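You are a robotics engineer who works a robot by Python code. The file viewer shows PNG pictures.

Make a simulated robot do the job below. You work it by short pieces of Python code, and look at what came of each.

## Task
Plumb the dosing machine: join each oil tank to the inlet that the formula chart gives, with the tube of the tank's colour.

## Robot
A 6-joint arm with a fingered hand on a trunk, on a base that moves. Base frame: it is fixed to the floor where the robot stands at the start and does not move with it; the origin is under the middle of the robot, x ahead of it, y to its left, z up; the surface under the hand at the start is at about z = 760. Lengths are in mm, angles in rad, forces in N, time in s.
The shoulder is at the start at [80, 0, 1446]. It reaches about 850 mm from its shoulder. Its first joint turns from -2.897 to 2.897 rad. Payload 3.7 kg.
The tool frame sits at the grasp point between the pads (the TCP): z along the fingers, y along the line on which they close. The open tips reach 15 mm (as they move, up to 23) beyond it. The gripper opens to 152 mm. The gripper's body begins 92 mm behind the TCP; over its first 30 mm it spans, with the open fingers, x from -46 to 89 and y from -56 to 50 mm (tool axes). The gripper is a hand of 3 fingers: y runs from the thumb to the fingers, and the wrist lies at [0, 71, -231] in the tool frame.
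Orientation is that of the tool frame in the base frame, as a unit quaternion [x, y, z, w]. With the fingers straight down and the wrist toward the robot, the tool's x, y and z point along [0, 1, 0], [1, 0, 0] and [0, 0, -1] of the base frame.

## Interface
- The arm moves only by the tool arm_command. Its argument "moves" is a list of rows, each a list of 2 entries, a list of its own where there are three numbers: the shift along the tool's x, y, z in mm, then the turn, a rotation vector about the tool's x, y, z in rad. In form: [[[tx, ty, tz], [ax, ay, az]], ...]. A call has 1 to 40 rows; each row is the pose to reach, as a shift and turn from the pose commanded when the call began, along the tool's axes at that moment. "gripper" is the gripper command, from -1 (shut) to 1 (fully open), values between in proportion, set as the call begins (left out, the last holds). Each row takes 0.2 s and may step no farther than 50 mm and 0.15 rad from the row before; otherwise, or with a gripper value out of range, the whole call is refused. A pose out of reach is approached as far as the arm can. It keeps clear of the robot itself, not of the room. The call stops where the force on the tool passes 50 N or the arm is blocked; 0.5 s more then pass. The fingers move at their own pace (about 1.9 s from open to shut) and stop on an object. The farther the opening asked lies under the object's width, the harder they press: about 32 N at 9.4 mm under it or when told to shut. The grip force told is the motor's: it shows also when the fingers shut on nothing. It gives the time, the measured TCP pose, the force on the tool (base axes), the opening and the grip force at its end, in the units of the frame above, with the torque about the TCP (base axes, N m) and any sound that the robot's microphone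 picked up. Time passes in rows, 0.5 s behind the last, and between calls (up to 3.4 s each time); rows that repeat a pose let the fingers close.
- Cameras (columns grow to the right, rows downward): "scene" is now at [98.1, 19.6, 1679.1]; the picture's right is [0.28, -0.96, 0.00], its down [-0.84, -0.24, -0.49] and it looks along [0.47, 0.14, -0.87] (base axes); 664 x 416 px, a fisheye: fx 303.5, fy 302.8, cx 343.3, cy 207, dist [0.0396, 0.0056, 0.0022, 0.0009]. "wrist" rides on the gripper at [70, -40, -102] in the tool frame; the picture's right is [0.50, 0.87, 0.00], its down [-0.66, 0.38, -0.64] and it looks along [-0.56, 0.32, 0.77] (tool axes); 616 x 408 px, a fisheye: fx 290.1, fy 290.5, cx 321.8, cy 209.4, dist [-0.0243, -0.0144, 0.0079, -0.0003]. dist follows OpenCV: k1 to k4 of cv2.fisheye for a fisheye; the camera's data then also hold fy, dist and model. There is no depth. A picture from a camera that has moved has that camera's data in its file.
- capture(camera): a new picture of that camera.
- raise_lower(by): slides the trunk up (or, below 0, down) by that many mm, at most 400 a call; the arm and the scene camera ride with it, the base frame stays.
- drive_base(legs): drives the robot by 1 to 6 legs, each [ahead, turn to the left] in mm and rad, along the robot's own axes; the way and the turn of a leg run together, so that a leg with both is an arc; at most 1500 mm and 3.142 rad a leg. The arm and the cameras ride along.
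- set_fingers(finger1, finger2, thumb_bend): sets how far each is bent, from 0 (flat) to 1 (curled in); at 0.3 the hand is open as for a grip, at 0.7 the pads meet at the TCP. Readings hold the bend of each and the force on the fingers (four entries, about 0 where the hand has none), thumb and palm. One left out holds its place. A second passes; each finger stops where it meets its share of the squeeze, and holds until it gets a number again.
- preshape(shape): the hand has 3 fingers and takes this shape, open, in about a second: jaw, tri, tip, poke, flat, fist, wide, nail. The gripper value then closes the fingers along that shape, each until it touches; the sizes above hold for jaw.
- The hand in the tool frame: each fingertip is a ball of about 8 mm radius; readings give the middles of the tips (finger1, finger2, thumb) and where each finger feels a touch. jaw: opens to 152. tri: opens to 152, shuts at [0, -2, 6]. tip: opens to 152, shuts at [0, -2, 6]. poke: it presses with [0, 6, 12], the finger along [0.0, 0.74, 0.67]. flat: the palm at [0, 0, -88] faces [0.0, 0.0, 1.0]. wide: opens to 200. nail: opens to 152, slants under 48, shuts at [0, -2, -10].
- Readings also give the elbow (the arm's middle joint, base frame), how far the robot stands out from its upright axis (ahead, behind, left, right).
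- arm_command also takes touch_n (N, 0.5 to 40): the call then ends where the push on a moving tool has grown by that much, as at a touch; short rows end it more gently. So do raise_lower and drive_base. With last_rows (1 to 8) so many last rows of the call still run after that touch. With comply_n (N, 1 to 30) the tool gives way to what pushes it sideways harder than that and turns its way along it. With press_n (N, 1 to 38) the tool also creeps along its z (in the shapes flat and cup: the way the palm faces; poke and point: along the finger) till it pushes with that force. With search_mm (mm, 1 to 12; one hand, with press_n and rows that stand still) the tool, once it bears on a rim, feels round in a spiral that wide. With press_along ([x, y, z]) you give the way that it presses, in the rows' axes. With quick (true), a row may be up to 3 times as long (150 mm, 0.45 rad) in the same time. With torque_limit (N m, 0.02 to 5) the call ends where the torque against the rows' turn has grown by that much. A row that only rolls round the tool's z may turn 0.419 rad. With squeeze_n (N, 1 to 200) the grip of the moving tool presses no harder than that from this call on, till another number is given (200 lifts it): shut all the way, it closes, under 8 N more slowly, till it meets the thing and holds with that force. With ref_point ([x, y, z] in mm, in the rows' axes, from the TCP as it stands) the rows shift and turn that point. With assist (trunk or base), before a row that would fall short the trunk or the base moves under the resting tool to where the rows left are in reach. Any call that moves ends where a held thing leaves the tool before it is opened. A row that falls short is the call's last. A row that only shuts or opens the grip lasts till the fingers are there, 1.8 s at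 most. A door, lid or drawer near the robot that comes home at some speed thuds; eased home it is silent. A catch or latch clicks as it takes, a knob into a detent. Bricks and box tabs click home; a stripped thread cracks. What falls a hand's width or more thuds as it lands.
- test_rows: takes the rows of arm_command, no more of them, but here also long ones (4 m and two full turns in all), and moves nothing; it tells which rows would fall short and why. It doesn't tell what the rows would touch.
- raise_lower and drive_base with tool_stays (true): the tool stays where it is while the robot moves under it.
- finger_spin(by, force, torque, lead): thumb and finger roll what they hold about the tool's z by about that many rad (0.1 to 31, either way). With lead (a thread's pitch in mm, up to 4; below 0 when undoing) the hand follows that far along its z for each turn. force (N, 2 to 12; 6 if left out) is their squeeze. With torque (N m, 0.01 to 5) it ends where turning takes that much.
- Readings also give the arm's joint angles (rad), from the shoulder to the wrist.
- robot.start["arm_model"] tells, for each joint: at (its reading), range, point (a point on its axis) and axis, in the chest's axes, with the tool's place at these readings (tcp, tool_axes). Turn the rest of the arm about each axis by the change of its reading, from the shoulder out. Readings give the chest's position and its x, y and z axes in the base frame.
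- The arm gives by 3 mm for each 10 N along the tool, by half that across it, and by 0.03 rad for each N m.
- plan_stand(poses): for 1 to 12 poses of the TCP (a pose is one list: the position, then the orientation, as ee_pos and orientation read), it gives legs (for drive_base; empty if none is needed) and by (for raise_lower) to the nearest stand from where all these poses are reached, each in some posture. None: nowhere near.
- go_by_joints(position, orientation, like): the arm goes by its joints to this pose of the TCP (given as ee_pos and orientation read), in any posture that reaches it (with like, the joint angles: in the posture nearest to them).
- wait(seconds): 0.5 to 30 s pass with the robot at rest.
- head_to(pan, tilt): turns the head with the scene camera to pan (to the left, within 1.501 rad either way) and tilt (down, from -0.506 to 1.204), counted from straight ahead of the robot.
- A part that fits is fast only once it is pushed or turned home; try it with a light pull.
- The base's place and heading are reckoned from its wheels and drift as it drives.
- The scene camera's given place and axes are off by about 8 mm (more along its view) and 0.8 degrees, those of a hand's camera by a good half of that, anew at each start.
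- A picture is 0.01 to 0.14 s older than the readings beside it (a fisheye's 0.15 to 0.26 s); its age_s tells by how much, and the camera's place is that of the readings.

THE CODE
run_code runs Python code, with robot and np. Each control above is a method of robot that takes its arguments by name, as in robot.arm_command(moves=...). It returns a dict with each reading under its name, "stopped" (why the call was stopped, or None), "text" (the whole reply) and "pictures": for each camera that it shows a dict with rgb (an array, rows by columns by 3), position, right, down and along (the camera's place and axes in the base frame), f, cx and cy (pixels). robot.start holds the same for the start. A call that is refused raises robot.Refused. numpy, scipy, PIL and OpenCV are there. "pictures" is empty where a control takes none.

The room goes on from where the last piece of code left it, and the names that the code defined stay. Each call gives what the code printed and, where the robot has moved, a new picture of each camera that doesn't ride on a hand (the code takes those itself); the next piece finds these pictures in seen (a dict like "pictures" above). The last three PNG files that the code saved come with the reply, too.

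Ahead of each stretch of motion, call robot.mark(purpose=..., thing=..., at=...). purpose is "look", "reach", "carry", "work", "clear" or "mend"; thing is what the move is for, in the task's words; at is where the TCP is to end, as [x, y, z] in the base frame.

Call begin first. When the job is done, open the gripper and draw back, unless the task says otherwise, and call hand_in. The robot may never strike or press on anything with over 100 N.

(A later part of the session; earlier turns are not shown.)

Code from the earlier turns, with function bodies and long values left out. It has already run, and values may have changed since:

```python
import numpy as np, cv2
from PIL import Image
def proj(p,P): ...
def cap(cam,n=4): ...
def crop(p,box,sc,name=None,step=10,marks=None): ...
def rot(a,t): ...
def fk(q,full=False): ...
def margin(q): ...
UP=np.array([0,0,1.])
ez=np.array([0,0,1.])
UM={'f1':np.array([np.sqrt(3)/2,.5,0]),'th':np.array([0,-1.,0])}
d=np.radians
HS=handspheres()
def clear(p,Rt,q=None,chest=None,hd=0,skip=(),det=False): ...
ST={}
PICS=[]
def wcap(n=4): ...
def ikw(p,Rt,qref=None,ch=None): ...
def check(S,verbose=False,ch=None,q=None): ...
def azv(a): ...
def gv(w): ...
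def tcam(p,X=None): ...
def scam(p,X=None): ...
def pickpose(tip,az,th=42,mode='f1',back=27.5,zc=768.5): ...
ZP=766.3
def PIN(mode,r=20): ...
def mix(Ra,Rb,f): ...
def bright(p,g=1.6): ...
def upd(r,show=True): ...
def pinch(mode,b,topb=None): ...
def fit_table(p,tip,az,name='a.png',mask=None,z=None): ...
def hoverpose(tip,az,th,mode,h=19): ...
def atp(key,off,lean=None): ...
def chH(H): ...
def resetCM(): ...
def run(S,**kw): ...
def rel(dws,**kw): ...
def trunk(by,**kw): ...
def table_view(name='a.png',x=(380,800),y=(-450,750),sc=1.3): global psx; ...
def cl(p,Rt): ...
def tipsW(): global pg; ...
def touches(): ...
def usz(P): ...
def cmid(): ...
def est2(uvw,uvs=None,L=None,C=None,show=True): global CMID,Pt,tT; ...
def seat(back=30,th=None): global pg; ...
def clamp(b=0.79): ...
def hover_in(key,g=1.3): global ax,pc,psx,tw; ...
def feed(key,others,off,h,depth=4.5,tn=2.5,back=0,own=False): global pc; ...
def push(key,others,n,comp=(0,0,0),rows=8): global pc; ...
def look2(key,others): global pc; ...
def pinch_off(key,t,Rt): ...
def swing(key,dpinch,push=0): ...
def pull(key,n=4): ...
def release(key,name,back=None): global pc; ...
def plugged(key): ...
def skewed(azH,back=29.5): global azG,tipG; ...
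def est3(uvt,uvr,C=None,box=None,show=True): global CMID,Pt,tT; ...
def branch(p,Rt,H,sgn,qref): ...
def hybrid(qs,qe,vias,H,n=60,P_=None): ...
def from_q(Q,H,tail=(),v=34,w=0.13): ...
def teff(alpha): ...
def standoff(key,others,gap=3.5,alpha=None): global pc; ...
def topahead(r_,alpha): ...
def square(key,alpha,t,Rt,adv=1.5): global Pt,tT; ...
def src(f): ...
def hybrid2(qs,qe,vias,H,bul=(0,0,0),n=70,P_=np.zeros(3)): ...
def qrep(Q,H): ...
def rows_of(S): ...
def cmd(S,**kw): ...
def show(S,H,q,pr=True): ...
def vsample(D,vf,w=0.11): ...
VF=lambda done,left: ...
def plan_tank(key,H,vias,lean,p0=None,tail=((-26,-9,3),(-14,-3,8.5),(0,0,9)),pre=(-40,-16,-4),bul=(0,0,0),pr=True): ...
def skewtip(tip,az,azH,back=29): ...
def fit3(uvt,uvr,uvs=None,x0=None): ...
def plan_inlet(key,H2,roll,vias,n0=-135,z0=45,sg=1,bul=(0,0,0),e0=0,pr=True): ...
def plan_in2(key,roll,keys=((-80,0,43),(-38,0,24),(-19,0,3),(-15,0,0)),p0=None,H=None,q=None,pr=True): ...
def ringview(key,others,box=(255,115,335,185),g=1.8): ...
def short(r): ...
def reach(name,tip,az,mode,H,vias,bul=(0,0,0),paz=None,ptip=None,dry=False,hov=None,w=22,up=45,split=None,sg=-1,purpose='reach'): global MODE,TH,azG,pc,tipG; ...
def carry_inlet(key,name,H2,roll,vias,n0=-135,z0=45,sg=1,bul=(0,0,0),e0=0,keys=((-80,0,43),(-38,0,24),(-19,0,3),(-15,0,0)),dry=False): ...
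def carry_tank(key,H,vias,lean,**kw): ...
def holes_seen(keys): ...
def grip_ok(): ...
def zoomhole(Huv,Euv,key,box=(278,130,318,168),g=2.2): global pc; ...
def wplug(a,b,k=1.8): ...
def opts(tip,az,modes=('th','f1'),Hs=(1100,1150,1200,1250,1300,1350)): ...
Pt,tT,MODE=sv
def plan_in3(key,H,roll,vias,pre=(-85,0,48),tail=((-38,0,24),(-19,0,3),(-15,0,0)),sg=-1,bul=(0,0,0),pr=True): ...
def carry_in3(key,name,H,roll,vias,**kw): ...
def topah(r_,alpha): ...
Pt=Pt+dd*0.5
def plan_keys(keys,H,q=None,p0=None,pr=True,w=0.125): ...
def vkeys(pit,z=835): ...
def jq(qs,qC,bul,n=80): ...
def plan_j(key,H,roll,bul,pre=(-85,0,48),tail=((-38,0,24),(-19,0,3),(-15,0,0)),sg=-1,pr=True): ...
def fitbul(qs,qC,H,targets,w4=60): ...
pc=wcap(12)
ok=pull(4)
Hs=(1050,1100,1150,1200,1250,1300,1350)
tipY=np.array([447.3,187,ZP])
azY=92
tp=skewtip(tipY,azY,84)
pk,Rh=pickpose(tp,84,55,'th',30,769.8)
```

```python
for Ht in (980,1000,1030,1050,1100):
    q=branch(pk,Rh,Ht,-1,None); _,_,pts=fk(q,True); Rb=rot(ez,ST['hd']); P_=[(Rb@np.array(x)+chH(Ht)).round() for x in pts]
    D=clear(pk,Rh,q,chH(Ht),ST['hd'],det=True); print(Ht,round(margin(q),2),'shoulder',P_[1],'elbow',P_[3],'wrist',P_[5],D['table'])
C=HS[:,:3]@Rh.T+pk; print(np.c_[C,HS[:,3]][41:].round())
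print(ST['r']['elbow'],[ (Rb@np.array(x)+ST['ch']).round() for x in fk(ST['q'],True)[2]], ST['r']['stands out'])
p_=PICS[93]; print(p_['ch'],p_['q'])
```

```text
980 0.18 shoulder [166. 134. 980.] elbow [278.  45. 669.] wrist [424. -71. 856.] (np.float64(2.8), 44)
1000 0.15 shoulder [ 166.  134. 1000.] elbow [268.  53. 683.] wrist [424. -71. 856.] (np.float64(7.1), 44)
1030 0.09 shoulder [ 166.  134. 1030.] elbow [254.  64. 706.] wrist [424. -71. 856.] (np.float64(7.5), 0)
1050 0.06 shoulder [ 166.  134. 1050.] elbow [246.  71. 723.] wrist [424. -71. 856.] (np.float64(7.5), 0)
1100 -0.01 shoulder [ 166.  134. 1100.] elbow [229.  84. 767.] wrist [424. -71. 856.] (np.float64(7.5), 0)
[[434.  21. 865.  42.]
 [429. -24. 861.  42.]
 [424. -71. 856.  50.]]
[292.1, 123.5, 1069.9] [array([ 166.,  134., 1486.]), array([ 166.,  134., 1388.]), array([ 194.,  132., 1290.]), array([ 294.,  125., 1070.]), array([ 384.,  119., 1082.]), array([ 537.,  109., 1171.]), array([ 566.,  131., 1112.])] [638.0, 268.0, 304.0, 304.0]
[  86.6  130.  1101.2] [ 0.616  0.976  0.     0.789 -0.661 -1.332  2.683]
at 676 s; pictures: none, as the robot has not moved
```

```python
ch0=ST['ch'].copy(); fw=azv(np.degrees(ST['hd']))
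sv=(Pt.copy(),tT.copy(),MODE); MODE='th'; u=UM['th']; tT=u*np.sin(d(42))+ez*np.cos(d(42)); Pt=-8.8*u+ez*9.5+tT*27
def mq(p,Rt,Ht,sg=-1):
    q=branch(p,Rt,Ht,sg,None); return None if q is None else (Ht,round(float(margin(q)),2),round(float(q[3]),2),round(clear(p,Rt,q,chH(Ht),ST['hd'])))
try:
  for b in (70,100,130):
    ST['ch']=ch0-fw*b; print('back',b)
    for az in (88,83):
        pk,Rh=pickpose(skewtip(tipY,azY,az),az,55,'th',30,769.8); print(' pick',az,[mq(pk,Rh,Ht) for Ht in (1080,1120,1160,1200,1250,1300)])
    p,Rt=atp('yellow',(0,0,-8.7),150); p2,_=atp('yellow',(-40,-16,-4),150); print(' t2',[mq(p,Rt,Ht) for Ht in (1280,1320,1360,1400)],[mq(p2,Rt,Ht) for Ht in (1280,1320,1360,1400)])
    p,Rt=atp('pink',(0,0,-8.7),150); print(' t1',[mq(p,Rt,Ht) for Ht in (1280,1320,1360,1400)])
    pk,Rh=pickpose(np.array([541,715,ZP]),93,55,'th',30,769.8); print(' pinkL',[mq(pk,Rh,Ht) for Ht in (950,1000,1050,1100)])
    pk,Rh=pickpose(np.array([537,-50,ZP]),-100,55,'th',30,769.8); print(' blueR',[mq(pk,Rh,Ht) for Ht in (1100,1150,1200)])
finally:
    ST['ch']=ch0; Pt,tT,MODE=sv
```

```text
back 70
 pick 88 [(1080, 0.04, 1.69, 7), (1120, 0.0, 1.58, 7), (1160, -0.03, 1.44, 7), (1200, -0.05, 1.29, 7), (1250, -0.06, 1.03, 7), (1300, -0.04, 0.61, 7)]
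 pick 83 [(1080, 0.11, 1.76, 7), (1120, 0.07, 1.65, 7), (1160, 0.04, 1.53, 7), (1200, 0.01, 1.37, 7), (1250, -0.0, 1.13, 7), (1300, 0.01, 0.78, 7)]
 t2 [(1280, 0.16, 1.07, 14), (1320, 0.3, 0.95, 14), (1360, 0.46, 0.78, 14), (1400, 0.43, 0.46, 14)] [(1280, 0.01, 1.37, 39), (1320, 0.13, 1.27, 39), (1360, 0.27, 1.15, 39), (1400, 0.42, 1.0, 39)]
 t1 [(1280, 0.2, 0.99, 17), (1320, 0.35, 0.85, 17), (1360, 0.53, 0.64, 17), None]
 pinkL [(950, 0.9, 0.93, -12), (1000, 0.79, 0.82, 7), (1050, 0.59, 0.62, 7), None]
 blueR [(1100, 0.13, 1.12, 7), (1150, 0.11, 0.91, 7), (1200, 0.1, 0.54, 7)]
back 100
 pick 88 [(1080, 0.06, 1.57, 7), (1120, 0.03, 1.46, 7), (1160, 0.0, 1.32, 7), (1200, -0.02, 1.15, 7), (1250, -0.02, 0.85, 7), None]
 pick 83 [(1080, 0.13, 1.65, 7), (1120, 0.1, 1.54, 7), (1160, 0.07, 1.41, 7), (1200, 0.05, 1.25, 7), (1250, 0.04, 0.99, 7), (1300, 0.06, 0.51, 7)]
 t2 [(1280, 0.31, 0.8, 14), (1320, 0.48, 0.61, 14), None, None] [(1280, 0.1, 1.18, 39), (1320, 0.23, 1.07, 39), (1360, 0.38, 0.93, 39), (1400, 0.56, 0.71, 39)]
 t1 [(1280, 0.37, 0.67, 17), (1320, 0.32, 0.35, 17), None, None]
 pinkL [(950, 0.58, 0.61, 7), (1000, 0.29, 0.32, 7), None, None]
 blueR [(1100, 0.12, 0.88, 7), (1150, 0.1, 0.57, 7), None]
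back 130
 pick 88 [(1080, 0.08, 1.44, 7), (1120, 0.05, 1.32, 7), (1160, 0.03, 1.17, 7), (1200, 0.01, 0.98, 7), (1250, 0.02, 0.58, 7), None]
 pick 83 [(1080, 0.15, 1.53, 7), (1120, 0.13, 1.42, 7), (1160, 0.1, 1.28, 7), (1200, 0.09, 1.1, 7), (1250, 0.08, 0.79, 7), None]
 t2 [None, None, None, None] [(1280, 0.22, 0.94, 39), (1320, 0.37, 0.8, 39), (1360, 0.54, 0.57, 39), None]
 t1 [None, None, None, None]
 pinkL [None, None, None, None]
 blueR [(1100, 0.11, 0.46, 7), None, None]
at 676 s; pictures: none, as the robot has not moved
```

```python
sv=(Pt.copy(),tT.copy(),MODE)
try:
    for az in (92,86,100):
        pk,Rh=pickpose(skewtip(tipY,azY,az),az,55,'f1',30,769.8); ph=hoverpose(skewtip(tipY,azY,az),az,55,'f1')[0]
        print('f1',az,[mq(pk,Rh,Ht) for Ht in (1370,1385,1400,1415)],[mq(ph,Rh,Ht) for Ht in (1385,1400,1415)],branch(pk,Rh,1390,-1,None),cl(pk,Rh))
    for az in (76,70):
        pk,Rh=pickpose(skewtip(tipY,azY,az),az,55,'th',30,769.8); print('th',az,[mq(pk,Rh,Ht) for Ht in (1100,1150,1250,1320,1350,1370)])
    MODE='f1'; u=UM['f1']; tT=u*np.sin(d(43))+ez*np.cos(d(43)); Pt=-8.8*u+ez*9.5+tT*27
    for lean in (120,140,160,180,200,220):
        p,Rt=atp('yellow',(0,0,-8.7),lean); p2,_=atp('yellow',(-40,-16,-4),lean)
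        print(lean,cl(p,Rt),[(mq(p,Rt,Ht),mq(p2,Rt,Ht)) for Ht in (1300,1350,1400)],branch(p,Rt,1350,-1,None))
finally: Pt,tT,MODE=sv
```

```text
f1 92 [(1370, -0.02, 0.94, 7), (1385, 0.06, 0.82, 7), (1400, 0.16, 0.67, 7), (1415, 0.32, 0.42, 7)] [(1385, -0.07, 1.02, 26), (1400, 0.01, 0.91, 26), (1415, 0.1, 0.78, 26)] [ 0.455  0.364  0.     0.778  0.188 -1.912 -1.253] {'table': (7.5, 10), 'p_violet': (150.4, 43), 'p_red': (153.4, 43)}
f1 86 [(1370, -0.03, 1.03, 7), (1385, 0.04, 0.92, 7), (1400, 0.13, 0.79, 7), (1415, 0.24, 0.62, 7)] [(1385, -0.08, 1.1, 26), (1400, -0.01, 1.0, 26), (1415, 0.07, 0.89, 26)] [ 0.489  0.302  0.     0.88   0.242 -1.938 -1.176] {'table': (7.5, 10), 'p_violet': (168.5, 43), 'p_red': (170.6, 43)}
f1 100 [(1370, 0.01, 0.82, 7), (1385, 0.11, 0.67, 7), (1400, 0.26, 0.44, 7), None] [(1385, -0.03, 0.9, 26), (1400, 0.06, 0.77, 26), (1415, 0.17, 0.6, 26)] [ 0.408  0.458  0.     0.612  0.116 -1.854 -1.35 ] {'table': (7.5, 10), 'p_violet': (127.2, 43), 'p_orange': (130.8, 43)}
th 76 [(1100, 0.07, 2.01, 7), (1150, 0.02, 1.86, 7), (1250, -0.04, 1.47, 7), (1320, -0.04, 1.09, 7), (1350, -0.02, 0.85, 7), (1370, 0.02, 0.62, 7)]
th 70 [(1100, 0.13, 2.08, 7), (1150, 0.08, 1.93, 7), (1250, 0.03, 1.55, 7), (1320, 0.03, 1.18, 7), (1350, 0.04, 0.96, 7), (1370, 0.06, 0.78, 7)]
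120 {'caps': (-0.7, 0), 'tanks': (15.7, 0), 'body': (18.0, 7)} [(None, (1300, -0.13, 0.8, 35)), (None, None), (None, None)] None
140 {'caps': (8.6, 0), 'tanks': (17.6, 0), 'p_green': (23.3, 10)} [((1300, 0.14, 1.03, 9), (1300, 0.1, 1.32, 37)), ((1350, 0.22, 0.77, 9), (1350, 0.16, 1.14, 37)), (None, (1400, 0.24, 0.87, 37))] [-0.449  0.673  0.     0.766 -1.18  -1.782 -0.668]
160 {'p_green': (13.4, 10), 'caps': (16.9, 0), 'tanks': (22.0, 0)} [((1300, 0.44, 1.45, 13), (1300, 0.41, 1.66, 41)), ((1350, 0.51, 1.27, 13), (1350, 0.48, 1.5, 41)), ((1400, 0.58, 1.03, 13), (1400, 0.54, 1.3, 41))] [-0.411  0.389  0.     1.27  -1.213 -1.498 -1.012]
180 {'p_green': (5.2, 10), 'caps': (20.7, 0), 'tanks': (24.5, 0)} [((1300, 0.8, 1.7, 5), (1300, 0.69, 1.88, 33)), ((1350, 0.89, 1.54, 5), (1350, 0.84, 1.72, 33)), ((1400, 0.97, 1.34, 5), (1400, 0.96, 1.53, 33))] [-0.299  0.212  0.     1.537 -1.077 -1.116 -1.29 ]
200 {'p_green': (2.2, 10), 'caps': (19.3, 0), 'tanks': (23.6, 0)} [((1300, 0.76, 1.81, 2), (1300, 0.6, 1.97, 24)), ((1350, 0.92, 1.65, 2), (1350, 0.75, 1.81, 24)), ((1400, 1.11, 1.46, 2), (1400, 0.94, 1.63, 24))] [-0.115  0.128  0.     1.65  -0.695 -0.721 -1.733]
220 {'p_green': (2.6, 11), 'caps': (13.1, 0), 'tanks': (19.7, 0)} [((1300, 0.42, 1.77, 3), (1300, 0.35, 1.92, 14)), ((1350, 0.38, 1.61, 3), (1350, 0.28, 1.77, 14)), ((1400, 0.3, 1.41, 3), (1400, 0.17, 1.58, 14))] [ 0.089  0.158  0.     1.611  0.155 -0.553 -2.624]
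at 676 s; pictures: none, as the robot has not moved
```

```python
H=1410; azH=94; tp=skewtip(tipY,azY,azH)
pk,Rh=pickpose(tp,azH,55,'f1',30,769.8); ph=hoverpose(tp,azH,55,'f1')[0]; print(ph-pk,mq(pk,Rh,H),mq(ph,Rh,H))
qe=branch(ph,Rh,H,-1,None)
Q=hybrid2(ST['q'].copy(),qe,[(600,135,965),(490,150,860)],H,n=100); print(qrep(Q,H))
S=from_q(Q,H,(),v=38,w=0.13); check(S,True,ch=chH(H))
dz=H-ST['ch'][2]; resetCM(); r=robot.test_rows(moves=rows_of([(p-[0,0,dz],Rt) for p,Rt in S+[(pk,Rh)]])); print(r['text'][:300])
```

```text
[-13.989 -15.061  19.   ] (1410, 0.29, 0.45, 7) (1410, 0.08, 0.79, 26)
(np.float64(1.84), np.float64(0.08), np.float64(24.0))
0 [ 690.  125. 1013.] [ 0.141  0.243  0.     1.852  0.357 -1.674  0.604] 0.33 79
1 [ 668.  127. 1004.] [ 0.154  0.173  0.     1.911  0.341 -1.691  0.468] 0.32 84
2 [646. 130. 993.] [ 0.171  0.109  0.     1.956  0.325 -1.709  0.329] 0.3 93
3 [625. 132. 981.] [ 0.19   0.052  0.     1.989  0.309 -1.728  0.186] 0.28 106
4 [604. 135. 967.] [ 0.212  0.004  0.     2.008  0.292 -1.747  0.04 ] 0.26 115
5 [583. 137. 953.] [ 0.236 -0.034  0.     2.013  0.274 -1.766 -0.107] 0.24 123
6 [564. 141. 936.] [ 0.26  -0.061  0.     2.     0.257 -1.785 -0.253] 0.22 132
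7 [546. 144. 918.] [ 0.285 -0.078  0.     1.972  0.24  -1.804 -0.399] 0.2 134
8 [528. 147. 900.] [ 0.31  -0.084  0.     1.929  0.224 -1.823 -0.544] 0.18 117
9 [511. 149. 881.] [ 0.337 -0.08   0.     1.871  0.207 -1.842 -0.689] 0.17 100
10 [493. 150. 863.] [ 0.367 -0.065  0.     1.796  0.19  -1.861 -0.833] 0.15 83
11 [476. 149. 845.] [ 0.4   -0.039  0.     1.701  0.173 -1.879 -0.975] 0.13 66
12 [460. 148. 829.] [ 0.434  0.004  0.     1.578  0.158 -1.897 -1.107] 0.11 50
13 [447. 145. 814.] [ 0.465  0.066  0.     1.422  0.145 -1.911 -1.219] 0.1 36
14 [437. 143. 804.] [ 0.487  0.146  0.     1.233  0.136 -1.922 -1.298] 0.09 27
15 [434. 142. 801.] [ 0.494  0.193  0.     1.127  0.133 -1.925 -1.323] 0.08 24
rows 16 margin 0.08 clear 24.1 dq 0.19 q end [ 0.494  0.193  0.     1.127  0.133 -1.925 -1.323]
every row is in reach
fingertips at the last pose, as now bent (base frame): [[448.0, 169.0, 768.0], [469.0, 156.0, 746.0], [429.0, 153.0, 747.0]]
at 676 s; pictures: scene
```

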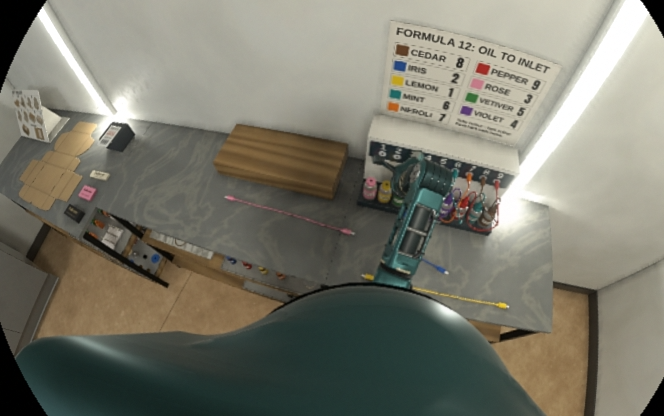

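```python
Pt_s=Pt.copy(); Pt=np.zeros(3)
bul=fitbul(ST['q'],qe,H,[(.3,(610,135,965)),(.6,(520,145,895)),(.85,(462,146,838))]); Pt=Pt_s; print(np.round(bul,2),qe)
Q=jq(ST['q'].copy(),qe,bul); print(qrep(Q,H))
S=from_q(Q,H,(),v=38,w=0.13); check(S,True,ch=chH(H))
dz=H-ST['ch'][2]; resetCM(); r=robot.test_rows(moves=rows_of([(p-[0,0,dz],Rt) for p,Rt in S+[(pk,Rh)]])); print(r['text'][:300])
```

```text
[-0.04 -0.4   0.    0.68  0.    0.01  0.  ] [ 0.495  0.355  0.     0.788  0.133 -1.925 -1.324]
(np.float64(1.93), np.float64(0.08), np.float64(19.0))
0 [ 688.  125. 1015.] [ 0.142  0.234  0.     1.868  0.358 -1.673  0.606] 0.33 83
1 [ 661.  127. 1010.] [ 0.157  0.147  0.     1.956  0.344 -1.689  0.474] 0.32 93
2 [ 637.  129. 1002.] [ 0.173  0.072  0.     2.021  0.329 -1.705  0.337] 0.3 105
3 [614. 133. 992.] [ 0.192  0.011  0.     2.062  0.313 -1.723  0.198] 0.28 119
4 [594. 136. 979.] [ 0.212 -0.035  0.     2.076  0.297 -1.74   0.057] 0.27 129
5 [577. 139. 961.] [ 0.234 -0.065  0.     2.063  0.281 -1.758 -0.084] 0.25 133
6 [561. 142. 939.] [ 0.257 -0.079  0.     2.024  0.265 -1.776 -0.224] 0.23 136
7 [547. 144. 915.] [ 0.281 -0.078  0.     1.959  0.249 -1.794 -0.361] 0.21 131
8 [534. 145. 889.] [ 0.306 -0.062  0.     1.872  0.234 -1.812 -0.494] 0.2 107
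9 [521. 146. 864.] [ 0.332 -0.033  0.     1.766  0.219 -1.829 -0.622] 0.18 84
10 [508. 146. 841.] [ 0.357  0.006  0.     1.643  0.204 -1.845 -0.745] 0.16 62
11 [494. 146. 821.] [ 0.383  0.055  0.     1.507  0.19  -1.861 -0.862] 0.15 44
12 [481. 146. 806.] [ 0.408  0.112  0.     1.36   0.176 -1.876 -0.974] 0.13 31
13 [467. 145. 797.] [ 0.433  0.175  0.     1.204  0.163 -1.891 -1.08 ] 0.12 22
14 [454. 144. 793.] [ 0.458  0.244  0.     1.042  0.151 -1.905 -1.181] 0.1 19
15 [441. 143. 797.] [ 0.482  0.317  0.     0.874  0.139 -1.919 -1.277] 0.09 23
16 [434. 142. 801.] [ 0.494  0.355  0.     0.788  0.133 -1.925 -1.324] 0.08 26
rows 17 margin 0.08 clear 19.2 dq 0.17 q end [ 0.494  0.355  0.     0.788  0.133 -1.925 -1.324]
every row is in reach
fingertips at the last pose, as now bent (base frame): [[448.0, 169.0, 768.0], [469.0, 156.0, 746.0], [429.0, 153.0, 747.0]]
at 676 s; pictures: scene
```

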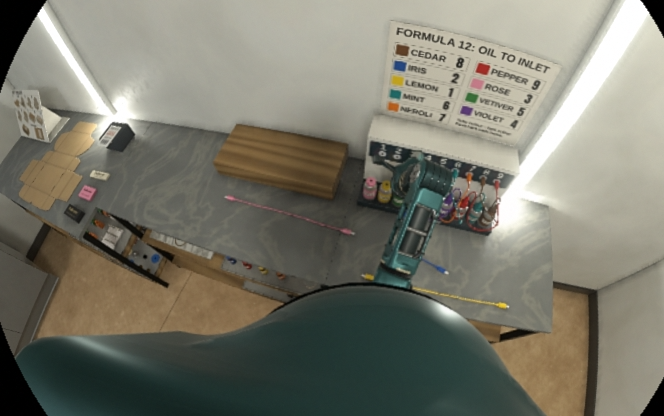

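```python
import inspect
print([s[0].round().tolist() for s in S])
pcs=robot.capture(camera='scene')['pictures']['scene']
Image.fromarray(pcs['rgb']).resize((1328,832),Image.LANCZOS).save('a.png')
```

```text
[[688.0, 125.0, 1015.0], [661.0, 127.0, 1010.0], [637.0, 129.0, 1002.0], [614.0, 133.0, 992.0], [594.0, 136.0, 979.0], [577.0, 139.0, 961.0], [561.0, 142.0, 939.0], [547.0, 144.0, 915.0], [534.0, 145.0, 889.0], [521.0, 146.0, 864.0], [508.0, 146.0, 841.0], [494.0, 146.0, 821.0], [481.0, 146.0, 806.0], [467.0, 145.0, 797.0], [454.0, 144.0, 793.0], [441.0, 143.0, 797.0], [434.0, 142.0, 801.0]]
at 676 s; pictures: a.png
```

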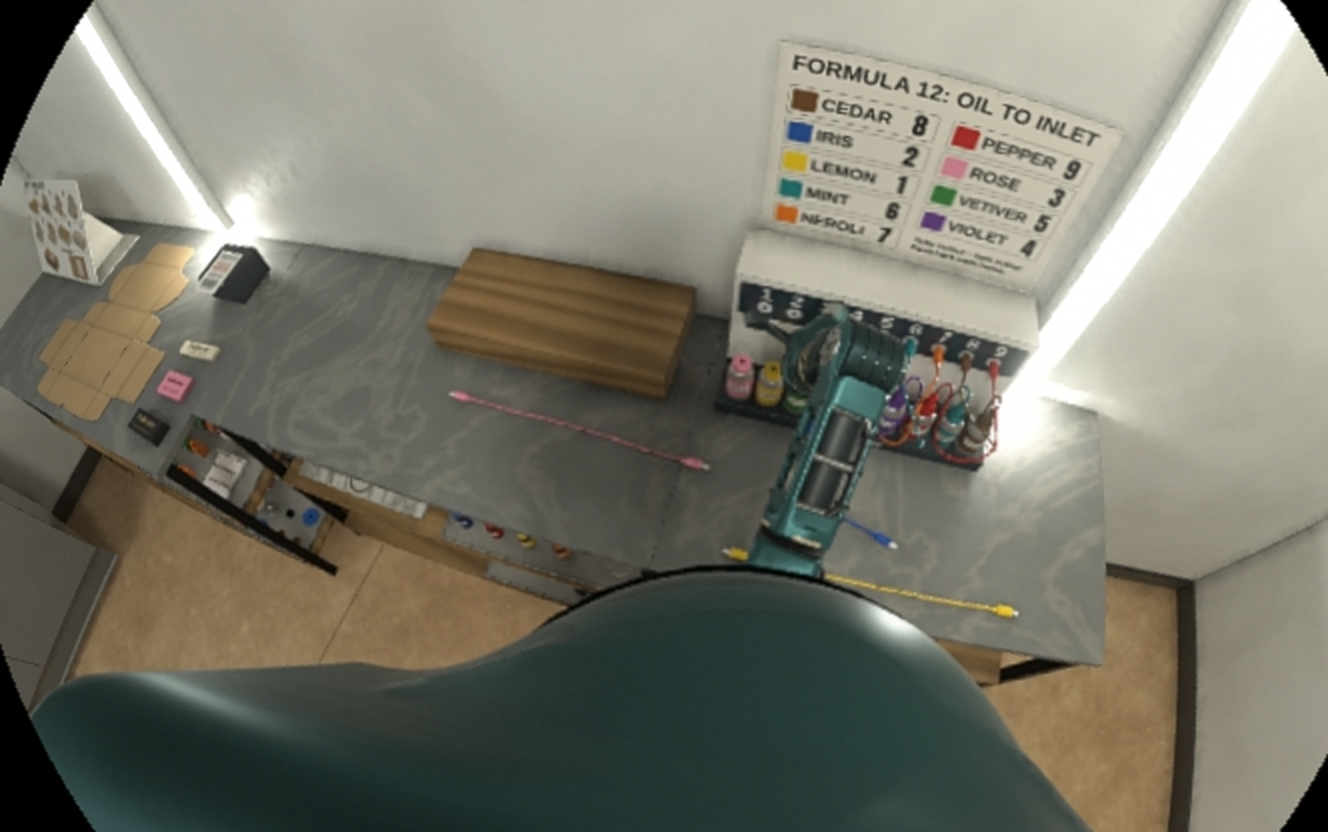

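```python
S2=[(p.copy(),Rt) for p,Rt in S]
for i,z in zip(range(-7,0),(848,832,820,811,805,802,801)): S2[i][0][2]=z
print(check(S2,True,ch=chH(1408),q=ST['q']))
print(ph,pk,cl(pk,Rh))
```

```text
0 [ 688.  125. 1015.] [ 0.142  0.236  0.     1.873  0.358 -1.679  0.608] 0.33 83
1 [ 661.  127. 1010.] [ 0.157  0.149  0.     1.961  0.344 -1.696  0.476] 0.31 93
2 [ 637.  129. 1002.] [ 0.173  0.075  0.     2.026  0.329 -1.713  0.34 ] 0.29 105
3 [614. 133. 992.] [ 0.192  0.013  0.     2.067  0.314 -1.73   0.201] 0.28 119
4 [594. 136. 979.] [ 0.212 -0.033  0.     2.082  0.298 -1.748  0.059] 0.26 129
5 [577. 139. 961.] [ 0.234 -0.063  0.     2.069  0.282 -1.766 -0.082] 0.24 133
6 [561. 142. 939.] [ 0.257 -0.078  0.     2.03   0.266 -1.784 -0.222] 0.22 136
7 [547. 144. 915.] [ 0.281 -0.077  0.     1.966  0.25  -1.801 -0.36 ] 0.21 131
8 [534. 145. 889.] [ 0.306 -0.061  0.     1.879  0.234 -1.819 -0.493] 0.19 107
9 [521. 146. 864.] [ 0.332 -0.033  0.     1.773  0.219 -1.836 -0.621] 0.17 84
10 [508. 146. 848.] [ 0.357  0.005  0.     1.678  0.206 -1.879 -0.738] 0.13 69
11 [494. 146. 832.] [ 0.383  0.051  0.     1.561  0.193 -1.909 -0.852] 0.1 55
12 [481. 146. 820.] [ 0.408  0.102  0.     1.434  0.18  -1.939 -0.962] 0.07 44
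13 [467. 145. 811.] [ 0.433  0.159  0.     1.29   0.167 -1.96  -1.067] 0.05 36
14 [454. 144. 805.] [ 0.458  0.224  0.     1.126  0.154 -1.969 -1.17 ] 0.04 31
15 [441. 143. 802.] [ 0.482  0.301  0.     0.932  0.141 -1.959 -1.271] 0.05 28
16 [434. 142. 801.] [ 0.494  0.349  0.     0.809  0.134 -1.939 -1.321] 0.07 27
rows 17 margin 0.04 clear 26.8 dq 0.19 q end [ 0.494  0.349  0.     0.809  0.134 -1.939 -1.321]
True
[434.364 142.37  800.72 ] [448.353 157.43  781.72 ] {'table': (7.5, 10), 'p_violet': (144.5, 43), 'p_red': (148.0, 43)}
at 676 s; pictures: none, as the robot has not moved
```

```python
robot.mark(purpose='reach',thing='yellow tube, left plug',at=pk.round().tolist())
trunk(1408-ST['ch'][2]); print(ST['p'],ST['ch'])
if check(S2):
    resetCM(); r=run(S2,gripper=gv(22)); MODE='f1'; TH=55
    print(r['stopped'],ST['p'],ST['q'],ST['ch'])
    pc=wcap(); tipG,azG=fit_table(pc,tipY,azY)
```

```text
p[701.6, 123.7, 1014.7] F[0.0, 0.0, -0.6] ff[0.0, 0.0, 0.0]
[ 701.6  123.7 1014.7] [  87.4  128.1 1404.9]
rows 17 margin 0.02 clear 26.8 dq 0.19 q end [ 0.495  0.333  0.     0.849  0.135 -1.963 -1.318]
p[434.3, 142.0, 802.1] F[-0.1, -0.1, 0.0] ff[0.0, 0.0, 0.0]
None [434.3 142.  802.1] [ 0.497  0.344  0.     0.824  0.134 -1.95  -1.318] [  86.5  128.5 1407.7]
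plug [445.  187.8 766.5] az 97.2 moved [-2.3  0.8]
at 681 s; pictures: scene, a.png
```

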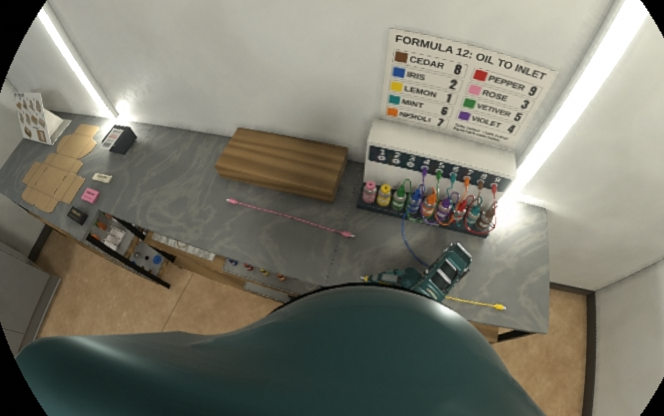

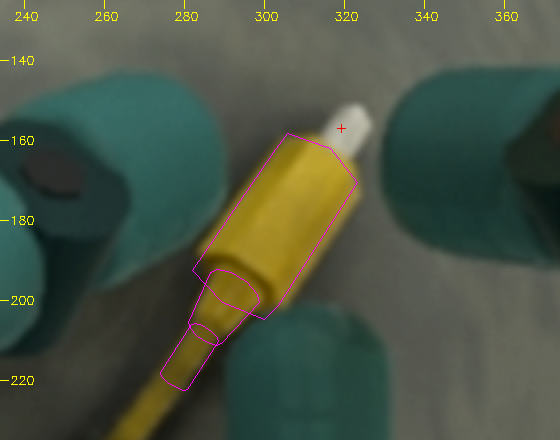

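```python
for a_ in (94,95,96,97):
    p_,R_=pickpose(tipG+azv(a_),a_,55,'f1',29.5,770); q_=ikw(p_,R_,ST['q']); print(a_,q_,round(margin(q_),2))
skewed(95.5)
W=seat(back=29.5)
pg=wcap(); Image.fromarray(crop(bright(pg,1.4),(240,110,380,240),5)).save('a.png')
```

```text
94 [ 0.439  0.447  0.     0.547  0.167 -1.77  -1.297] 0.24
95 [ 0.433  0.467  0.     0.509  0.158 -1.753 -1.309] 0.25
96 [ 0.426  0.49   0.     0.464  0.15  -1.733 -1.322] 0.27
97 [ 0.42   0.517  0.     0.409  0.142 -1.707 -1.335] 0.3
{'table': (7.7, 10), 'p_violet': (139.7, 43), 'p_orange': (143.7, 43)}
p[449.4, 160.0, 780.2] F[0.5, -1.0, 1.2] ff[0.0, 0.0, 1.3]
down err [ 0.9  0.1 -1.7]
2 touch u,s,z [-5.2  1.6  8.1] | 9.8 world [ 1.2  3.8 -8.9]
tipsW [[465.1, 161.7, 769.9], [432.5, 158.0, 769.0]] dist 32.8
in plug frame [[28.0, -16.6, 3.5], [28.4, 16.2, 2.6]]
at 684 s; pictures: scene, a.png
```

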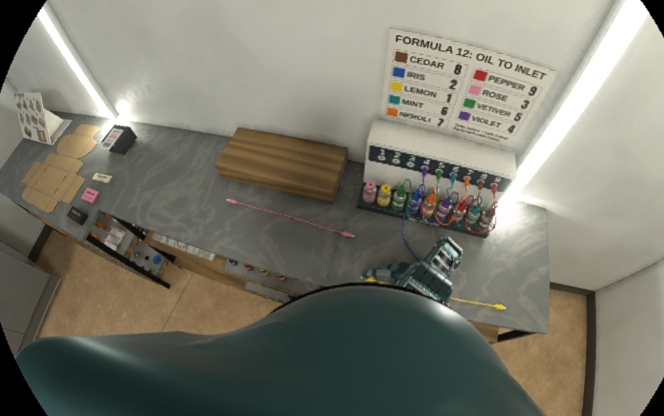

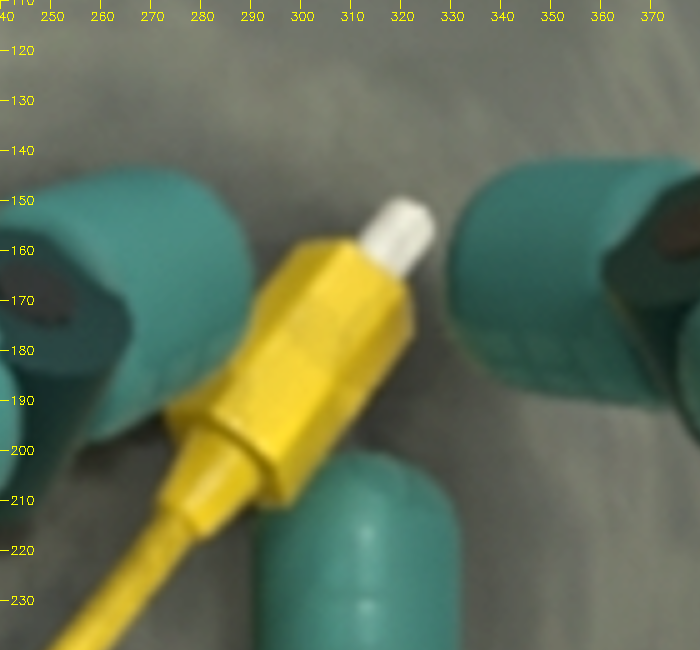

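```python
resetCM(); rel([np.array([0,0,0.4])]); touches()
clamp()
```

```text
p[448.6, 162.0, 782.0] F[-0.8, -0.7, 0.1] ff[0.1, 0.0, 0.0]
no touch
p[448.0, 162.2, 782.5] F[1.0, 0.3, 1.4] ff[0.1, 21.8, 20.8]
1 touch u,s,z [-1.  -5.1  4.1] | 6.6 world [-5.3  2.3 -3.2]
2 touch u,s,z [-4.1  0.9  7.9] | 8.9 world [ 0.5  4.2 -7.9]
tipsW [[463.8, 162.5, 773.5], [444.7, 164.0, 778.5]] dist 19.7
[[20.0, 11.7, 5.6], [-14.7, 9.1, 4.5], [-0.1, -4.2, 4.4]] [0.62, 0.66, 0.72]
at 686 s; pictures: scene, a.png
```

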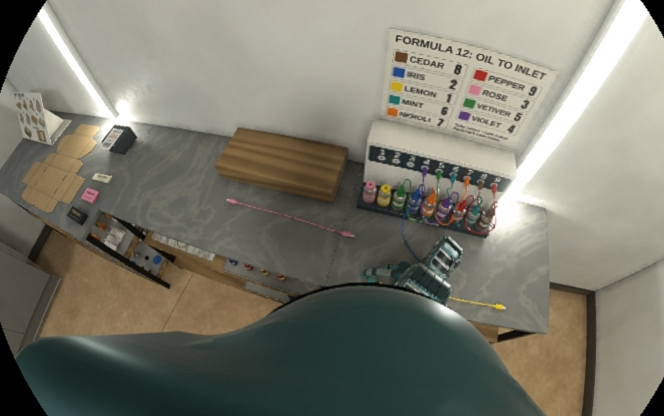

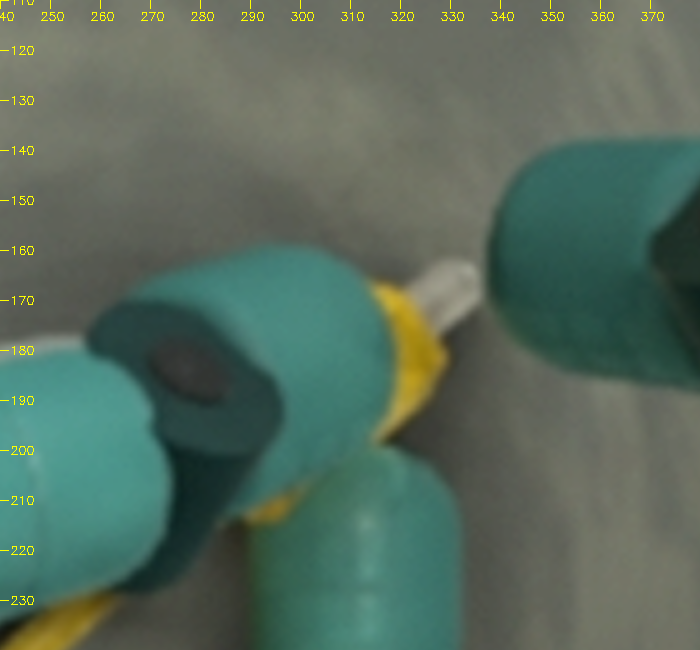

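```python
print(ST['r']['text'])
print(PIN('f1'),usz(PIN('f1')),usz(cmid()))
psx=cap('scene',6); u,v=proj(scam(psx),np.array([448,170,768.])); u,v=int(u),int(v)
Image.fromarray(crop(psx,(u-20,v-15,u+20,v+15),21,None,5)).save('b.png')
pg=wcap(6); Image.fromarray(cv2.resize(bright(pg,1.3)['rgb'],None,fx=1.6,fy=1.6,interpolation=cv2.INTER_CUBIC)).save('a.png')
```

```text
clock: 686.0
ee_pos: [448.0, 162.2, 782.5]
orientation: [0.405, 0.789, 0.388, -0.25]
wrist_force: [1.0, 0.3, 1.4]
mean force: [-0.05, -0.1, 0.88]
torque: [0.02, -0.01, 0.0]
width: 11.2
gripper_force: 21.5
shape: fingers
bend: [0.62, 0.66, 0.72]
finger forces: [0.1, 21.8, 0.1, 0.1, 20.8, 0.0]
fingertips: [[20.0, 11.7, 5.6], [-14.7, 9.1, 4.5], [-0.1, -4.2, 4.4]]
touch: [-, [-13.0, 4.2, 8.6], [-4.1, -5.5, 12.3]]
joint angles: [0.424, 0.485, 0.0, 0.475, 0.155, -1.738, -1.316]
elbow: [343.5, 66.6, 1122.1]
trunk travel left (down, up): [-768.0, 72.0]
robot x, y, heading: [84.9, 129.8, 0.071]
stands out: [492.0, 268.0, 304.0, 304.0]
chest position: [86.1, 128.8, 1407.7]
chest axes: [[0.9977, 0.0672, 0.0001], [-0.0672, 0.9977, 0.0], [-0.0001, 0.0, 1.0]]
head pan, tilt: [0.281, 1.061]
[-8.66 -5.    6.5 ] [-10.   -0.    6.5] [-7.7  3.7 10.4]
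at 686 s; pictures: b.png, a.png
```

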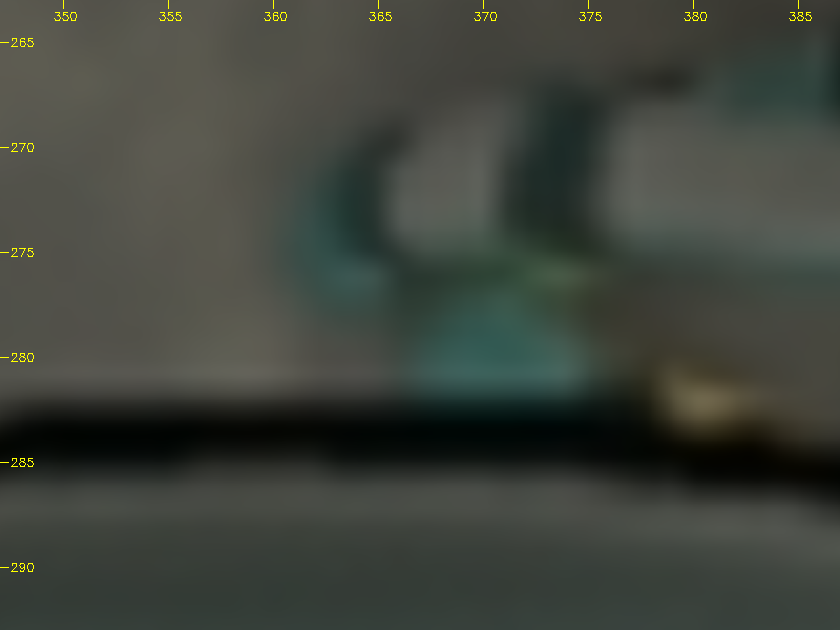

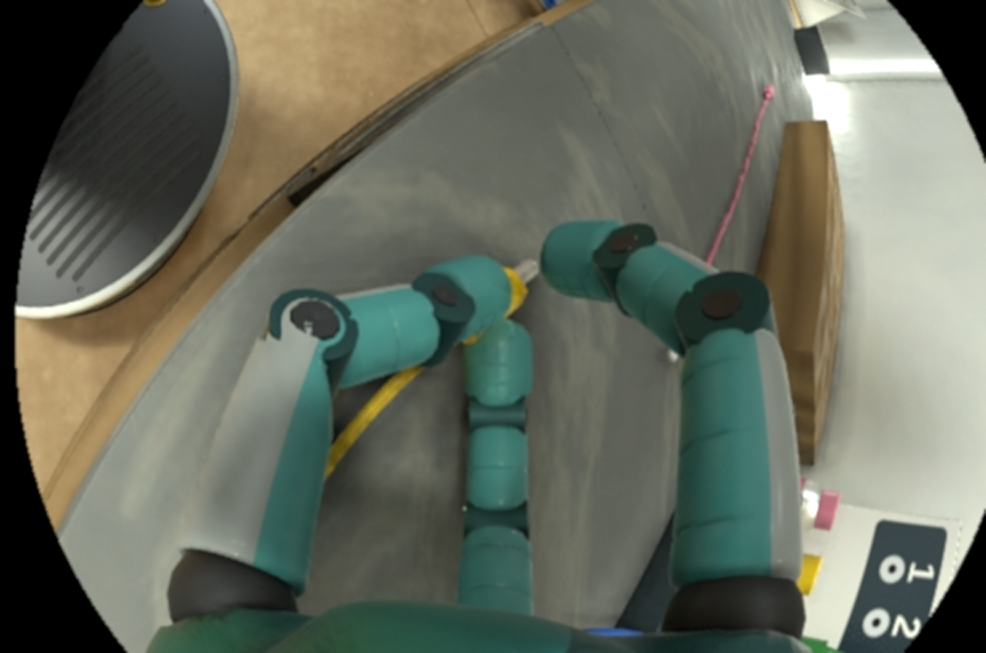

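```python
pc=pg; ct=tcam(pc); box=np.array((250,125,370,235)); im=crop(bright(pc,1.4),box,7)
tt=ST['r']['touch']
for k in range(3):
    c=ST['tips'][k]; uv=proj(ct,c); L=np.linalg.norm(c-ct['position']); cv2.circle(im,tuple(((uv-box[:2])*7).round().astype(int).tolist()),int(8/L*290*7),(255,0,0),1)
    if tt[k] is not None: cv2.drawMarker(im,tuple(((proj(ct,np.array(tt[k]))-box[:2])*7).round().astype(int).tolist()),(255,0,255),0,12)
Image.fromarray(im).save('b.png')
est2((331,167))
print(ST['R']@tT, ST['p']+ST['R']@Pt)
```

```text
L plane 145.7 | tip [ 9.7  3.7 20.4] C [-7.7  3.7 10.4] alpha 60.4 side -0.0 ahead 20.1
[-0.089  0.899  0.429] [449.505 184.739 778.791]
at 686 s; pictures: b.png, a.png
```

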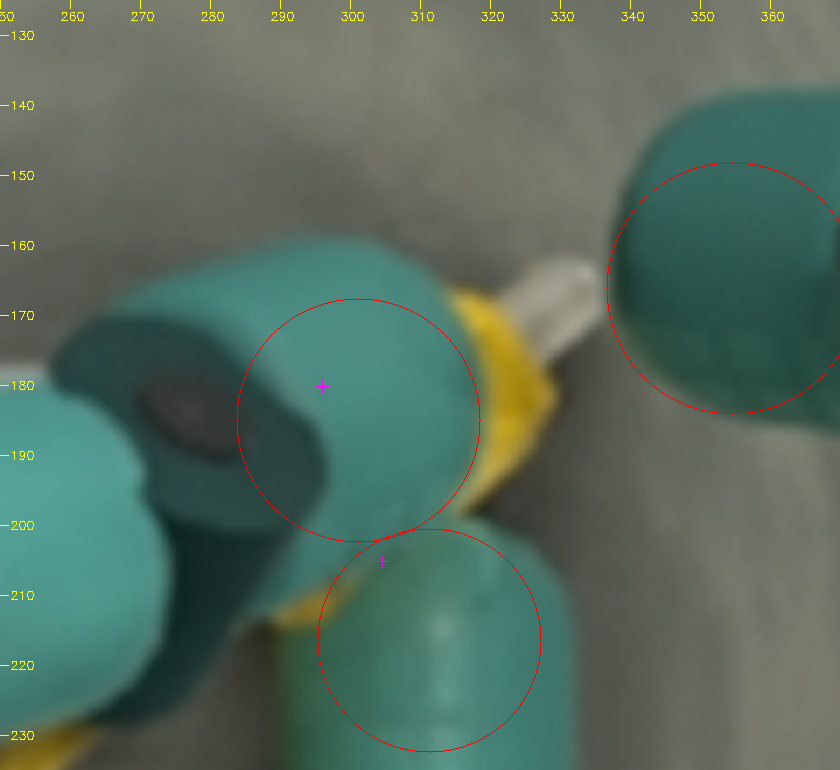

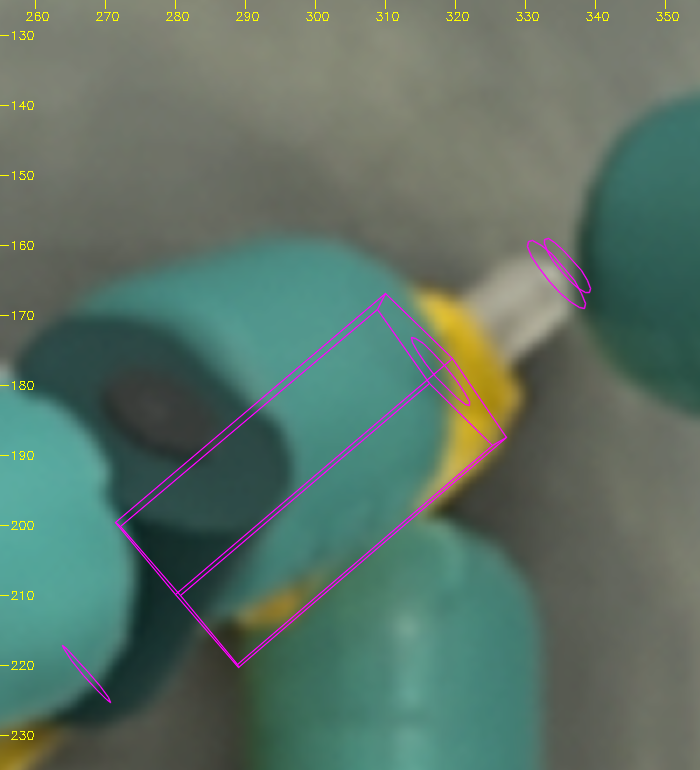

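```python
robot.mark(purpose='mend',thing='yellow tube, left plug: pinch anew',at=(ST['p']+[0,0,-2.5]).round().tolist())
pinch(MODE,0.62); touches(); resetCM()
pc=wcap(4); tipG,azG=fit_table(pc,np.array([447,188,ZP]),94); W=tipsW()
t=azv(azG); print('in plug frame',[np.round([(tipG-w)@t,(w-tipG)@np.cross(UP,t),w[2]-ZP],1).tolist() for w in W])
```

```text
p[447.5, 162.2, 782.1] F[-0.6, 0.1, 0.2] ff[0.0, 0.0, 0.0]
no touch
plug [449.3 190.  766.5] az 90.0 moved [2.3 2. ]
tipsW [[464.0, 162.9, 770.7], [429.9, 159.1, 770.5]] dist 34.3
in plug frame [[27.1, -14.7, 4.2], [30.9, 19.4, 4.0]]
at 687 s; pictures: scene, a.png
```

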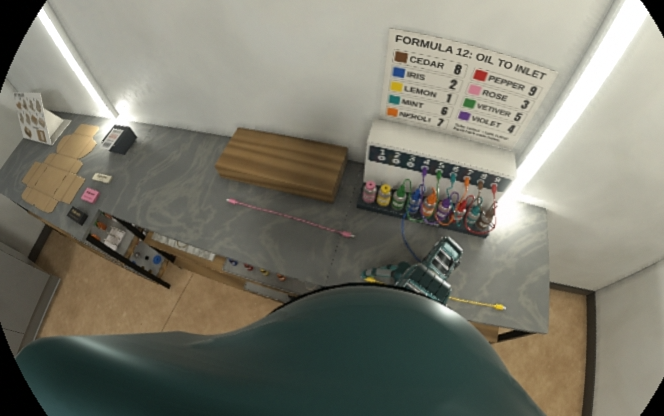

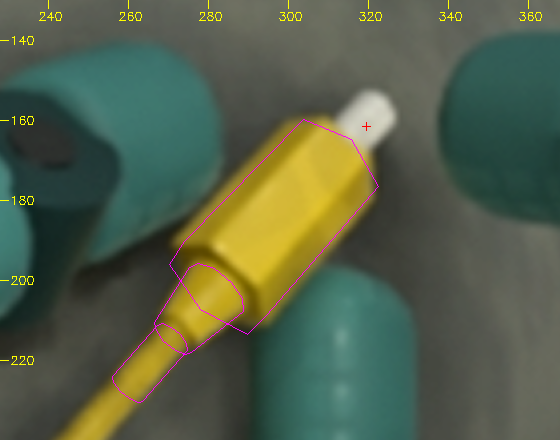

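```python
tipG=np.array([448.4,189.8,ZP]); azG=92.5
W=seat(back=29.5); print(ST['q'])
pg=wcap(); Image.fromarray(crop(bright(pg,1.4),(240,110,380,240),5)).save('a.png')
```

```text
p[448.4, 161.9, 782.6] F[-0.5, 0.1, -0.1] ff[0.0, 0.0, 0.4]
down err [-1.2  0.2  0.7]
2 touch u,s,z [-4.7  0.6 10. ] | 11.1 world [ 0.2  5.5 -9.6]
tipsW [[469.3, 160.8, 770.0], [429.7, 156.0, 769.6]] dist 39.8
in plug frame [[29.9, -19.6, 3.5], [32.9, 20.1, 3.2]]
[ 0.429  0.475  0.     0.497  0.162 -1.749 -1.306]
at 689 s; pictures: scene, a.png
```

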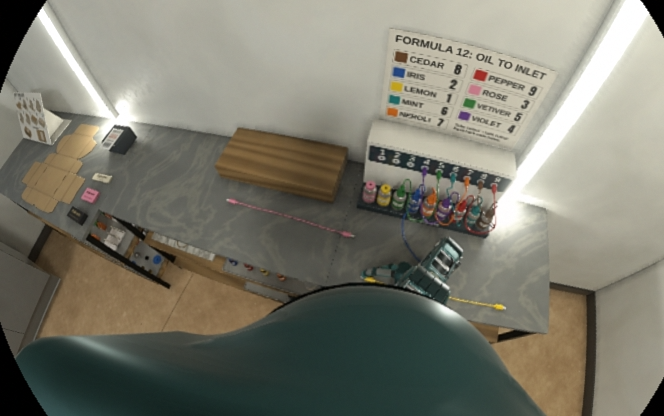

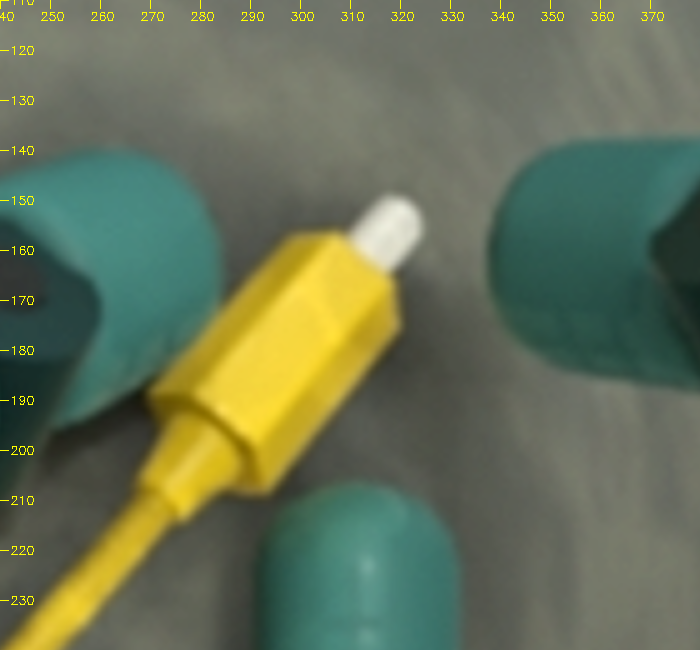

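```python
p,Rt=pickpose(tipG+azv(azG),azG,55,'f1',29.5,770.0); resetCM(); R_=ST['R'].copy(); p_=ST['p'].copy()
T=[(np.r_[p_[:2]+(p[:2]-p_[:2])*k,p_[2]+0.3],mix(R_,Rt,k)) for k in(.3,.6,1.)]+[(p+[0,0,z],Rt) for z in(0.4,-0.2,-.8,-1.3,-1.8,-2.3,-2.8,-3.3)]
T.append((T[-1][0]+[0,0,0.4],Rt))
r=cmd(T,gripper=gv(22),touch_n=1.3,last_rows=1); print('down err',(ST['p']-p).round(1)); touches(); W=tipsW(); resetCM()
t=azv(azG); print('in plug frame',[np.round([(tipG-w)@t,(w-tipG)@np.cross(UP,t),w[2]-ZP],1).tolist() for w in W],ST['r']['bend'])
Image.fromarray(crop(bright(pg,1.4),(240,110,380,240),5)).save('a.png')
```

```text
p[451.6, 159.0, 779.8] F[0.8, -0.3, 0.9] ff[0.1, 0.1, 1.2]
down err [ 2.  -2.7 -2.1]
2 touch u,s,z [-4.7  1.5  9. ] | 10.2 world [ 1.3  4.8 -9. ]
tipsW [[467.5, 160.6, 768.9], [434.7, 158.4, 768.9]] dist 32.8
in plug frame [[30.0, -17.8, 2.5], [30.8, 15.0, 2.4]] [0.65, 0.64, 0.64]
at 692 s; pictures: scene, a.png
```

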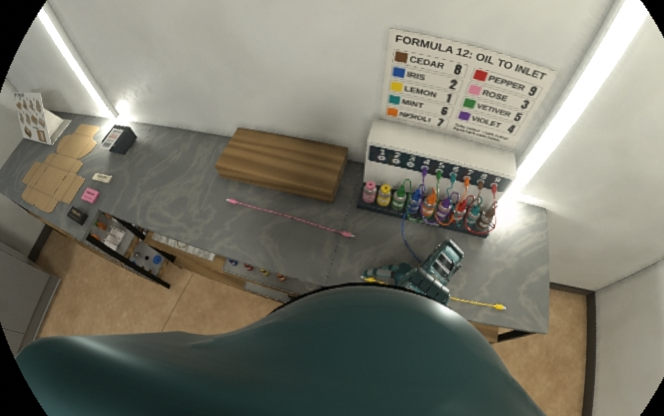

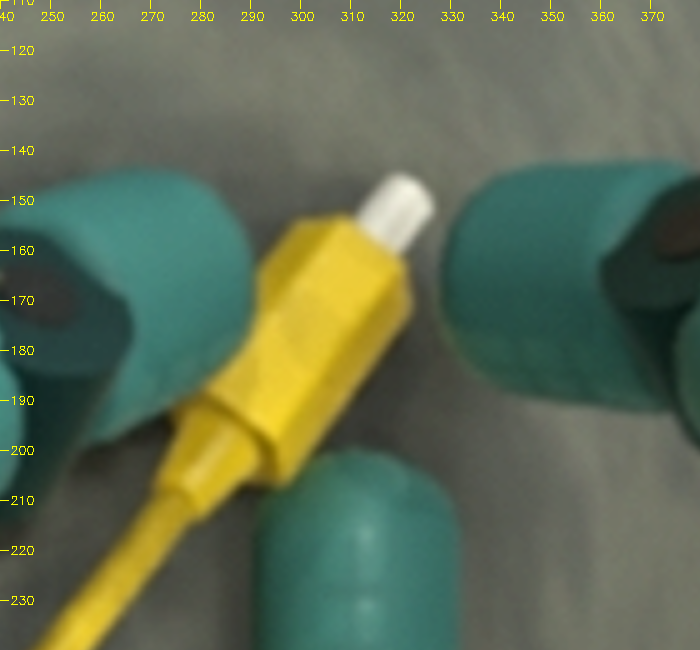

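```python
upd(robot.raise_lower(by=0.4)); touches(); W=tipsW(); resetCM()
t=azv(azG); print('in plug frame',[np.round([(tipG-w)@t,(w-tipG)@np.cross(UP,t),w[2]-ZP],1).tolist() for w in W],ST['r']['bend'])
```

```text
p[451.7, 158.9, 780.0] F[0.1, 0.2, 1.8] ff[0.1, 0.0, 1.3]
2 touch u,s,z [-5.6  0.5  9.8] | 11.3 world [  0.3   4.8 -10.2]
tipsW [[467.6, 160.5, 769.1], [434.8, 158.3, 769.1]] dist 32.8
in plug frame [[30.1, -17.9, 2.6], [30.8, 14.9, 2.6]] [0.65, 0.64, 0.64]
at 692 s; pictures: scene
```

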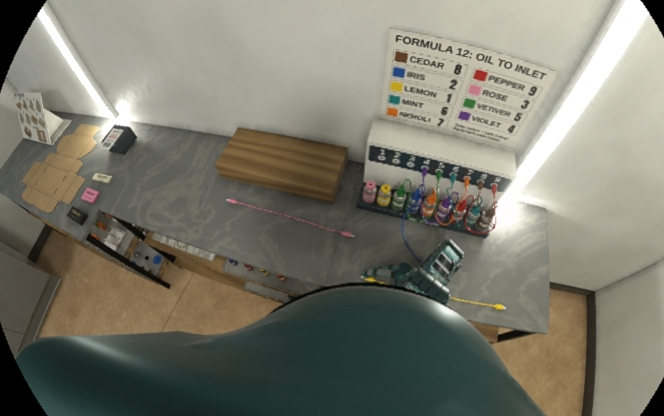

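```python
robot.mark(purpose='reach',thing='yellow tube, left plug',at=ST['p'].round().tolist())
clamp(); print(usz(cmid()))
```

```text
p[449.8, 160.1, 781.2] F[-0.8, 0.3, 0.2] ff[0.0, 15.5, 13.6]
1 touch u,s,z [-2.  -5.2  7.1] | 9.0 world [-5.4  4.4 -5.7]
2 touch u,s,z [-2.1  4.2  1.1] | 4.8 world [ 4.2 -0.1 -2.3]
tipsW [[460.9, 160.0, 774.2], [438.8, 161.6, 772.3]] dist 22.3
[[19.2, 11.4, 6.5], [-11.1, 6.5, 4.0], [-0.1, -12.6, 7.3]] [0.62, 0.69, 0.68]
[-8.4 -0.3  9.8]
at 694 s; pictures: scene, a.png
```

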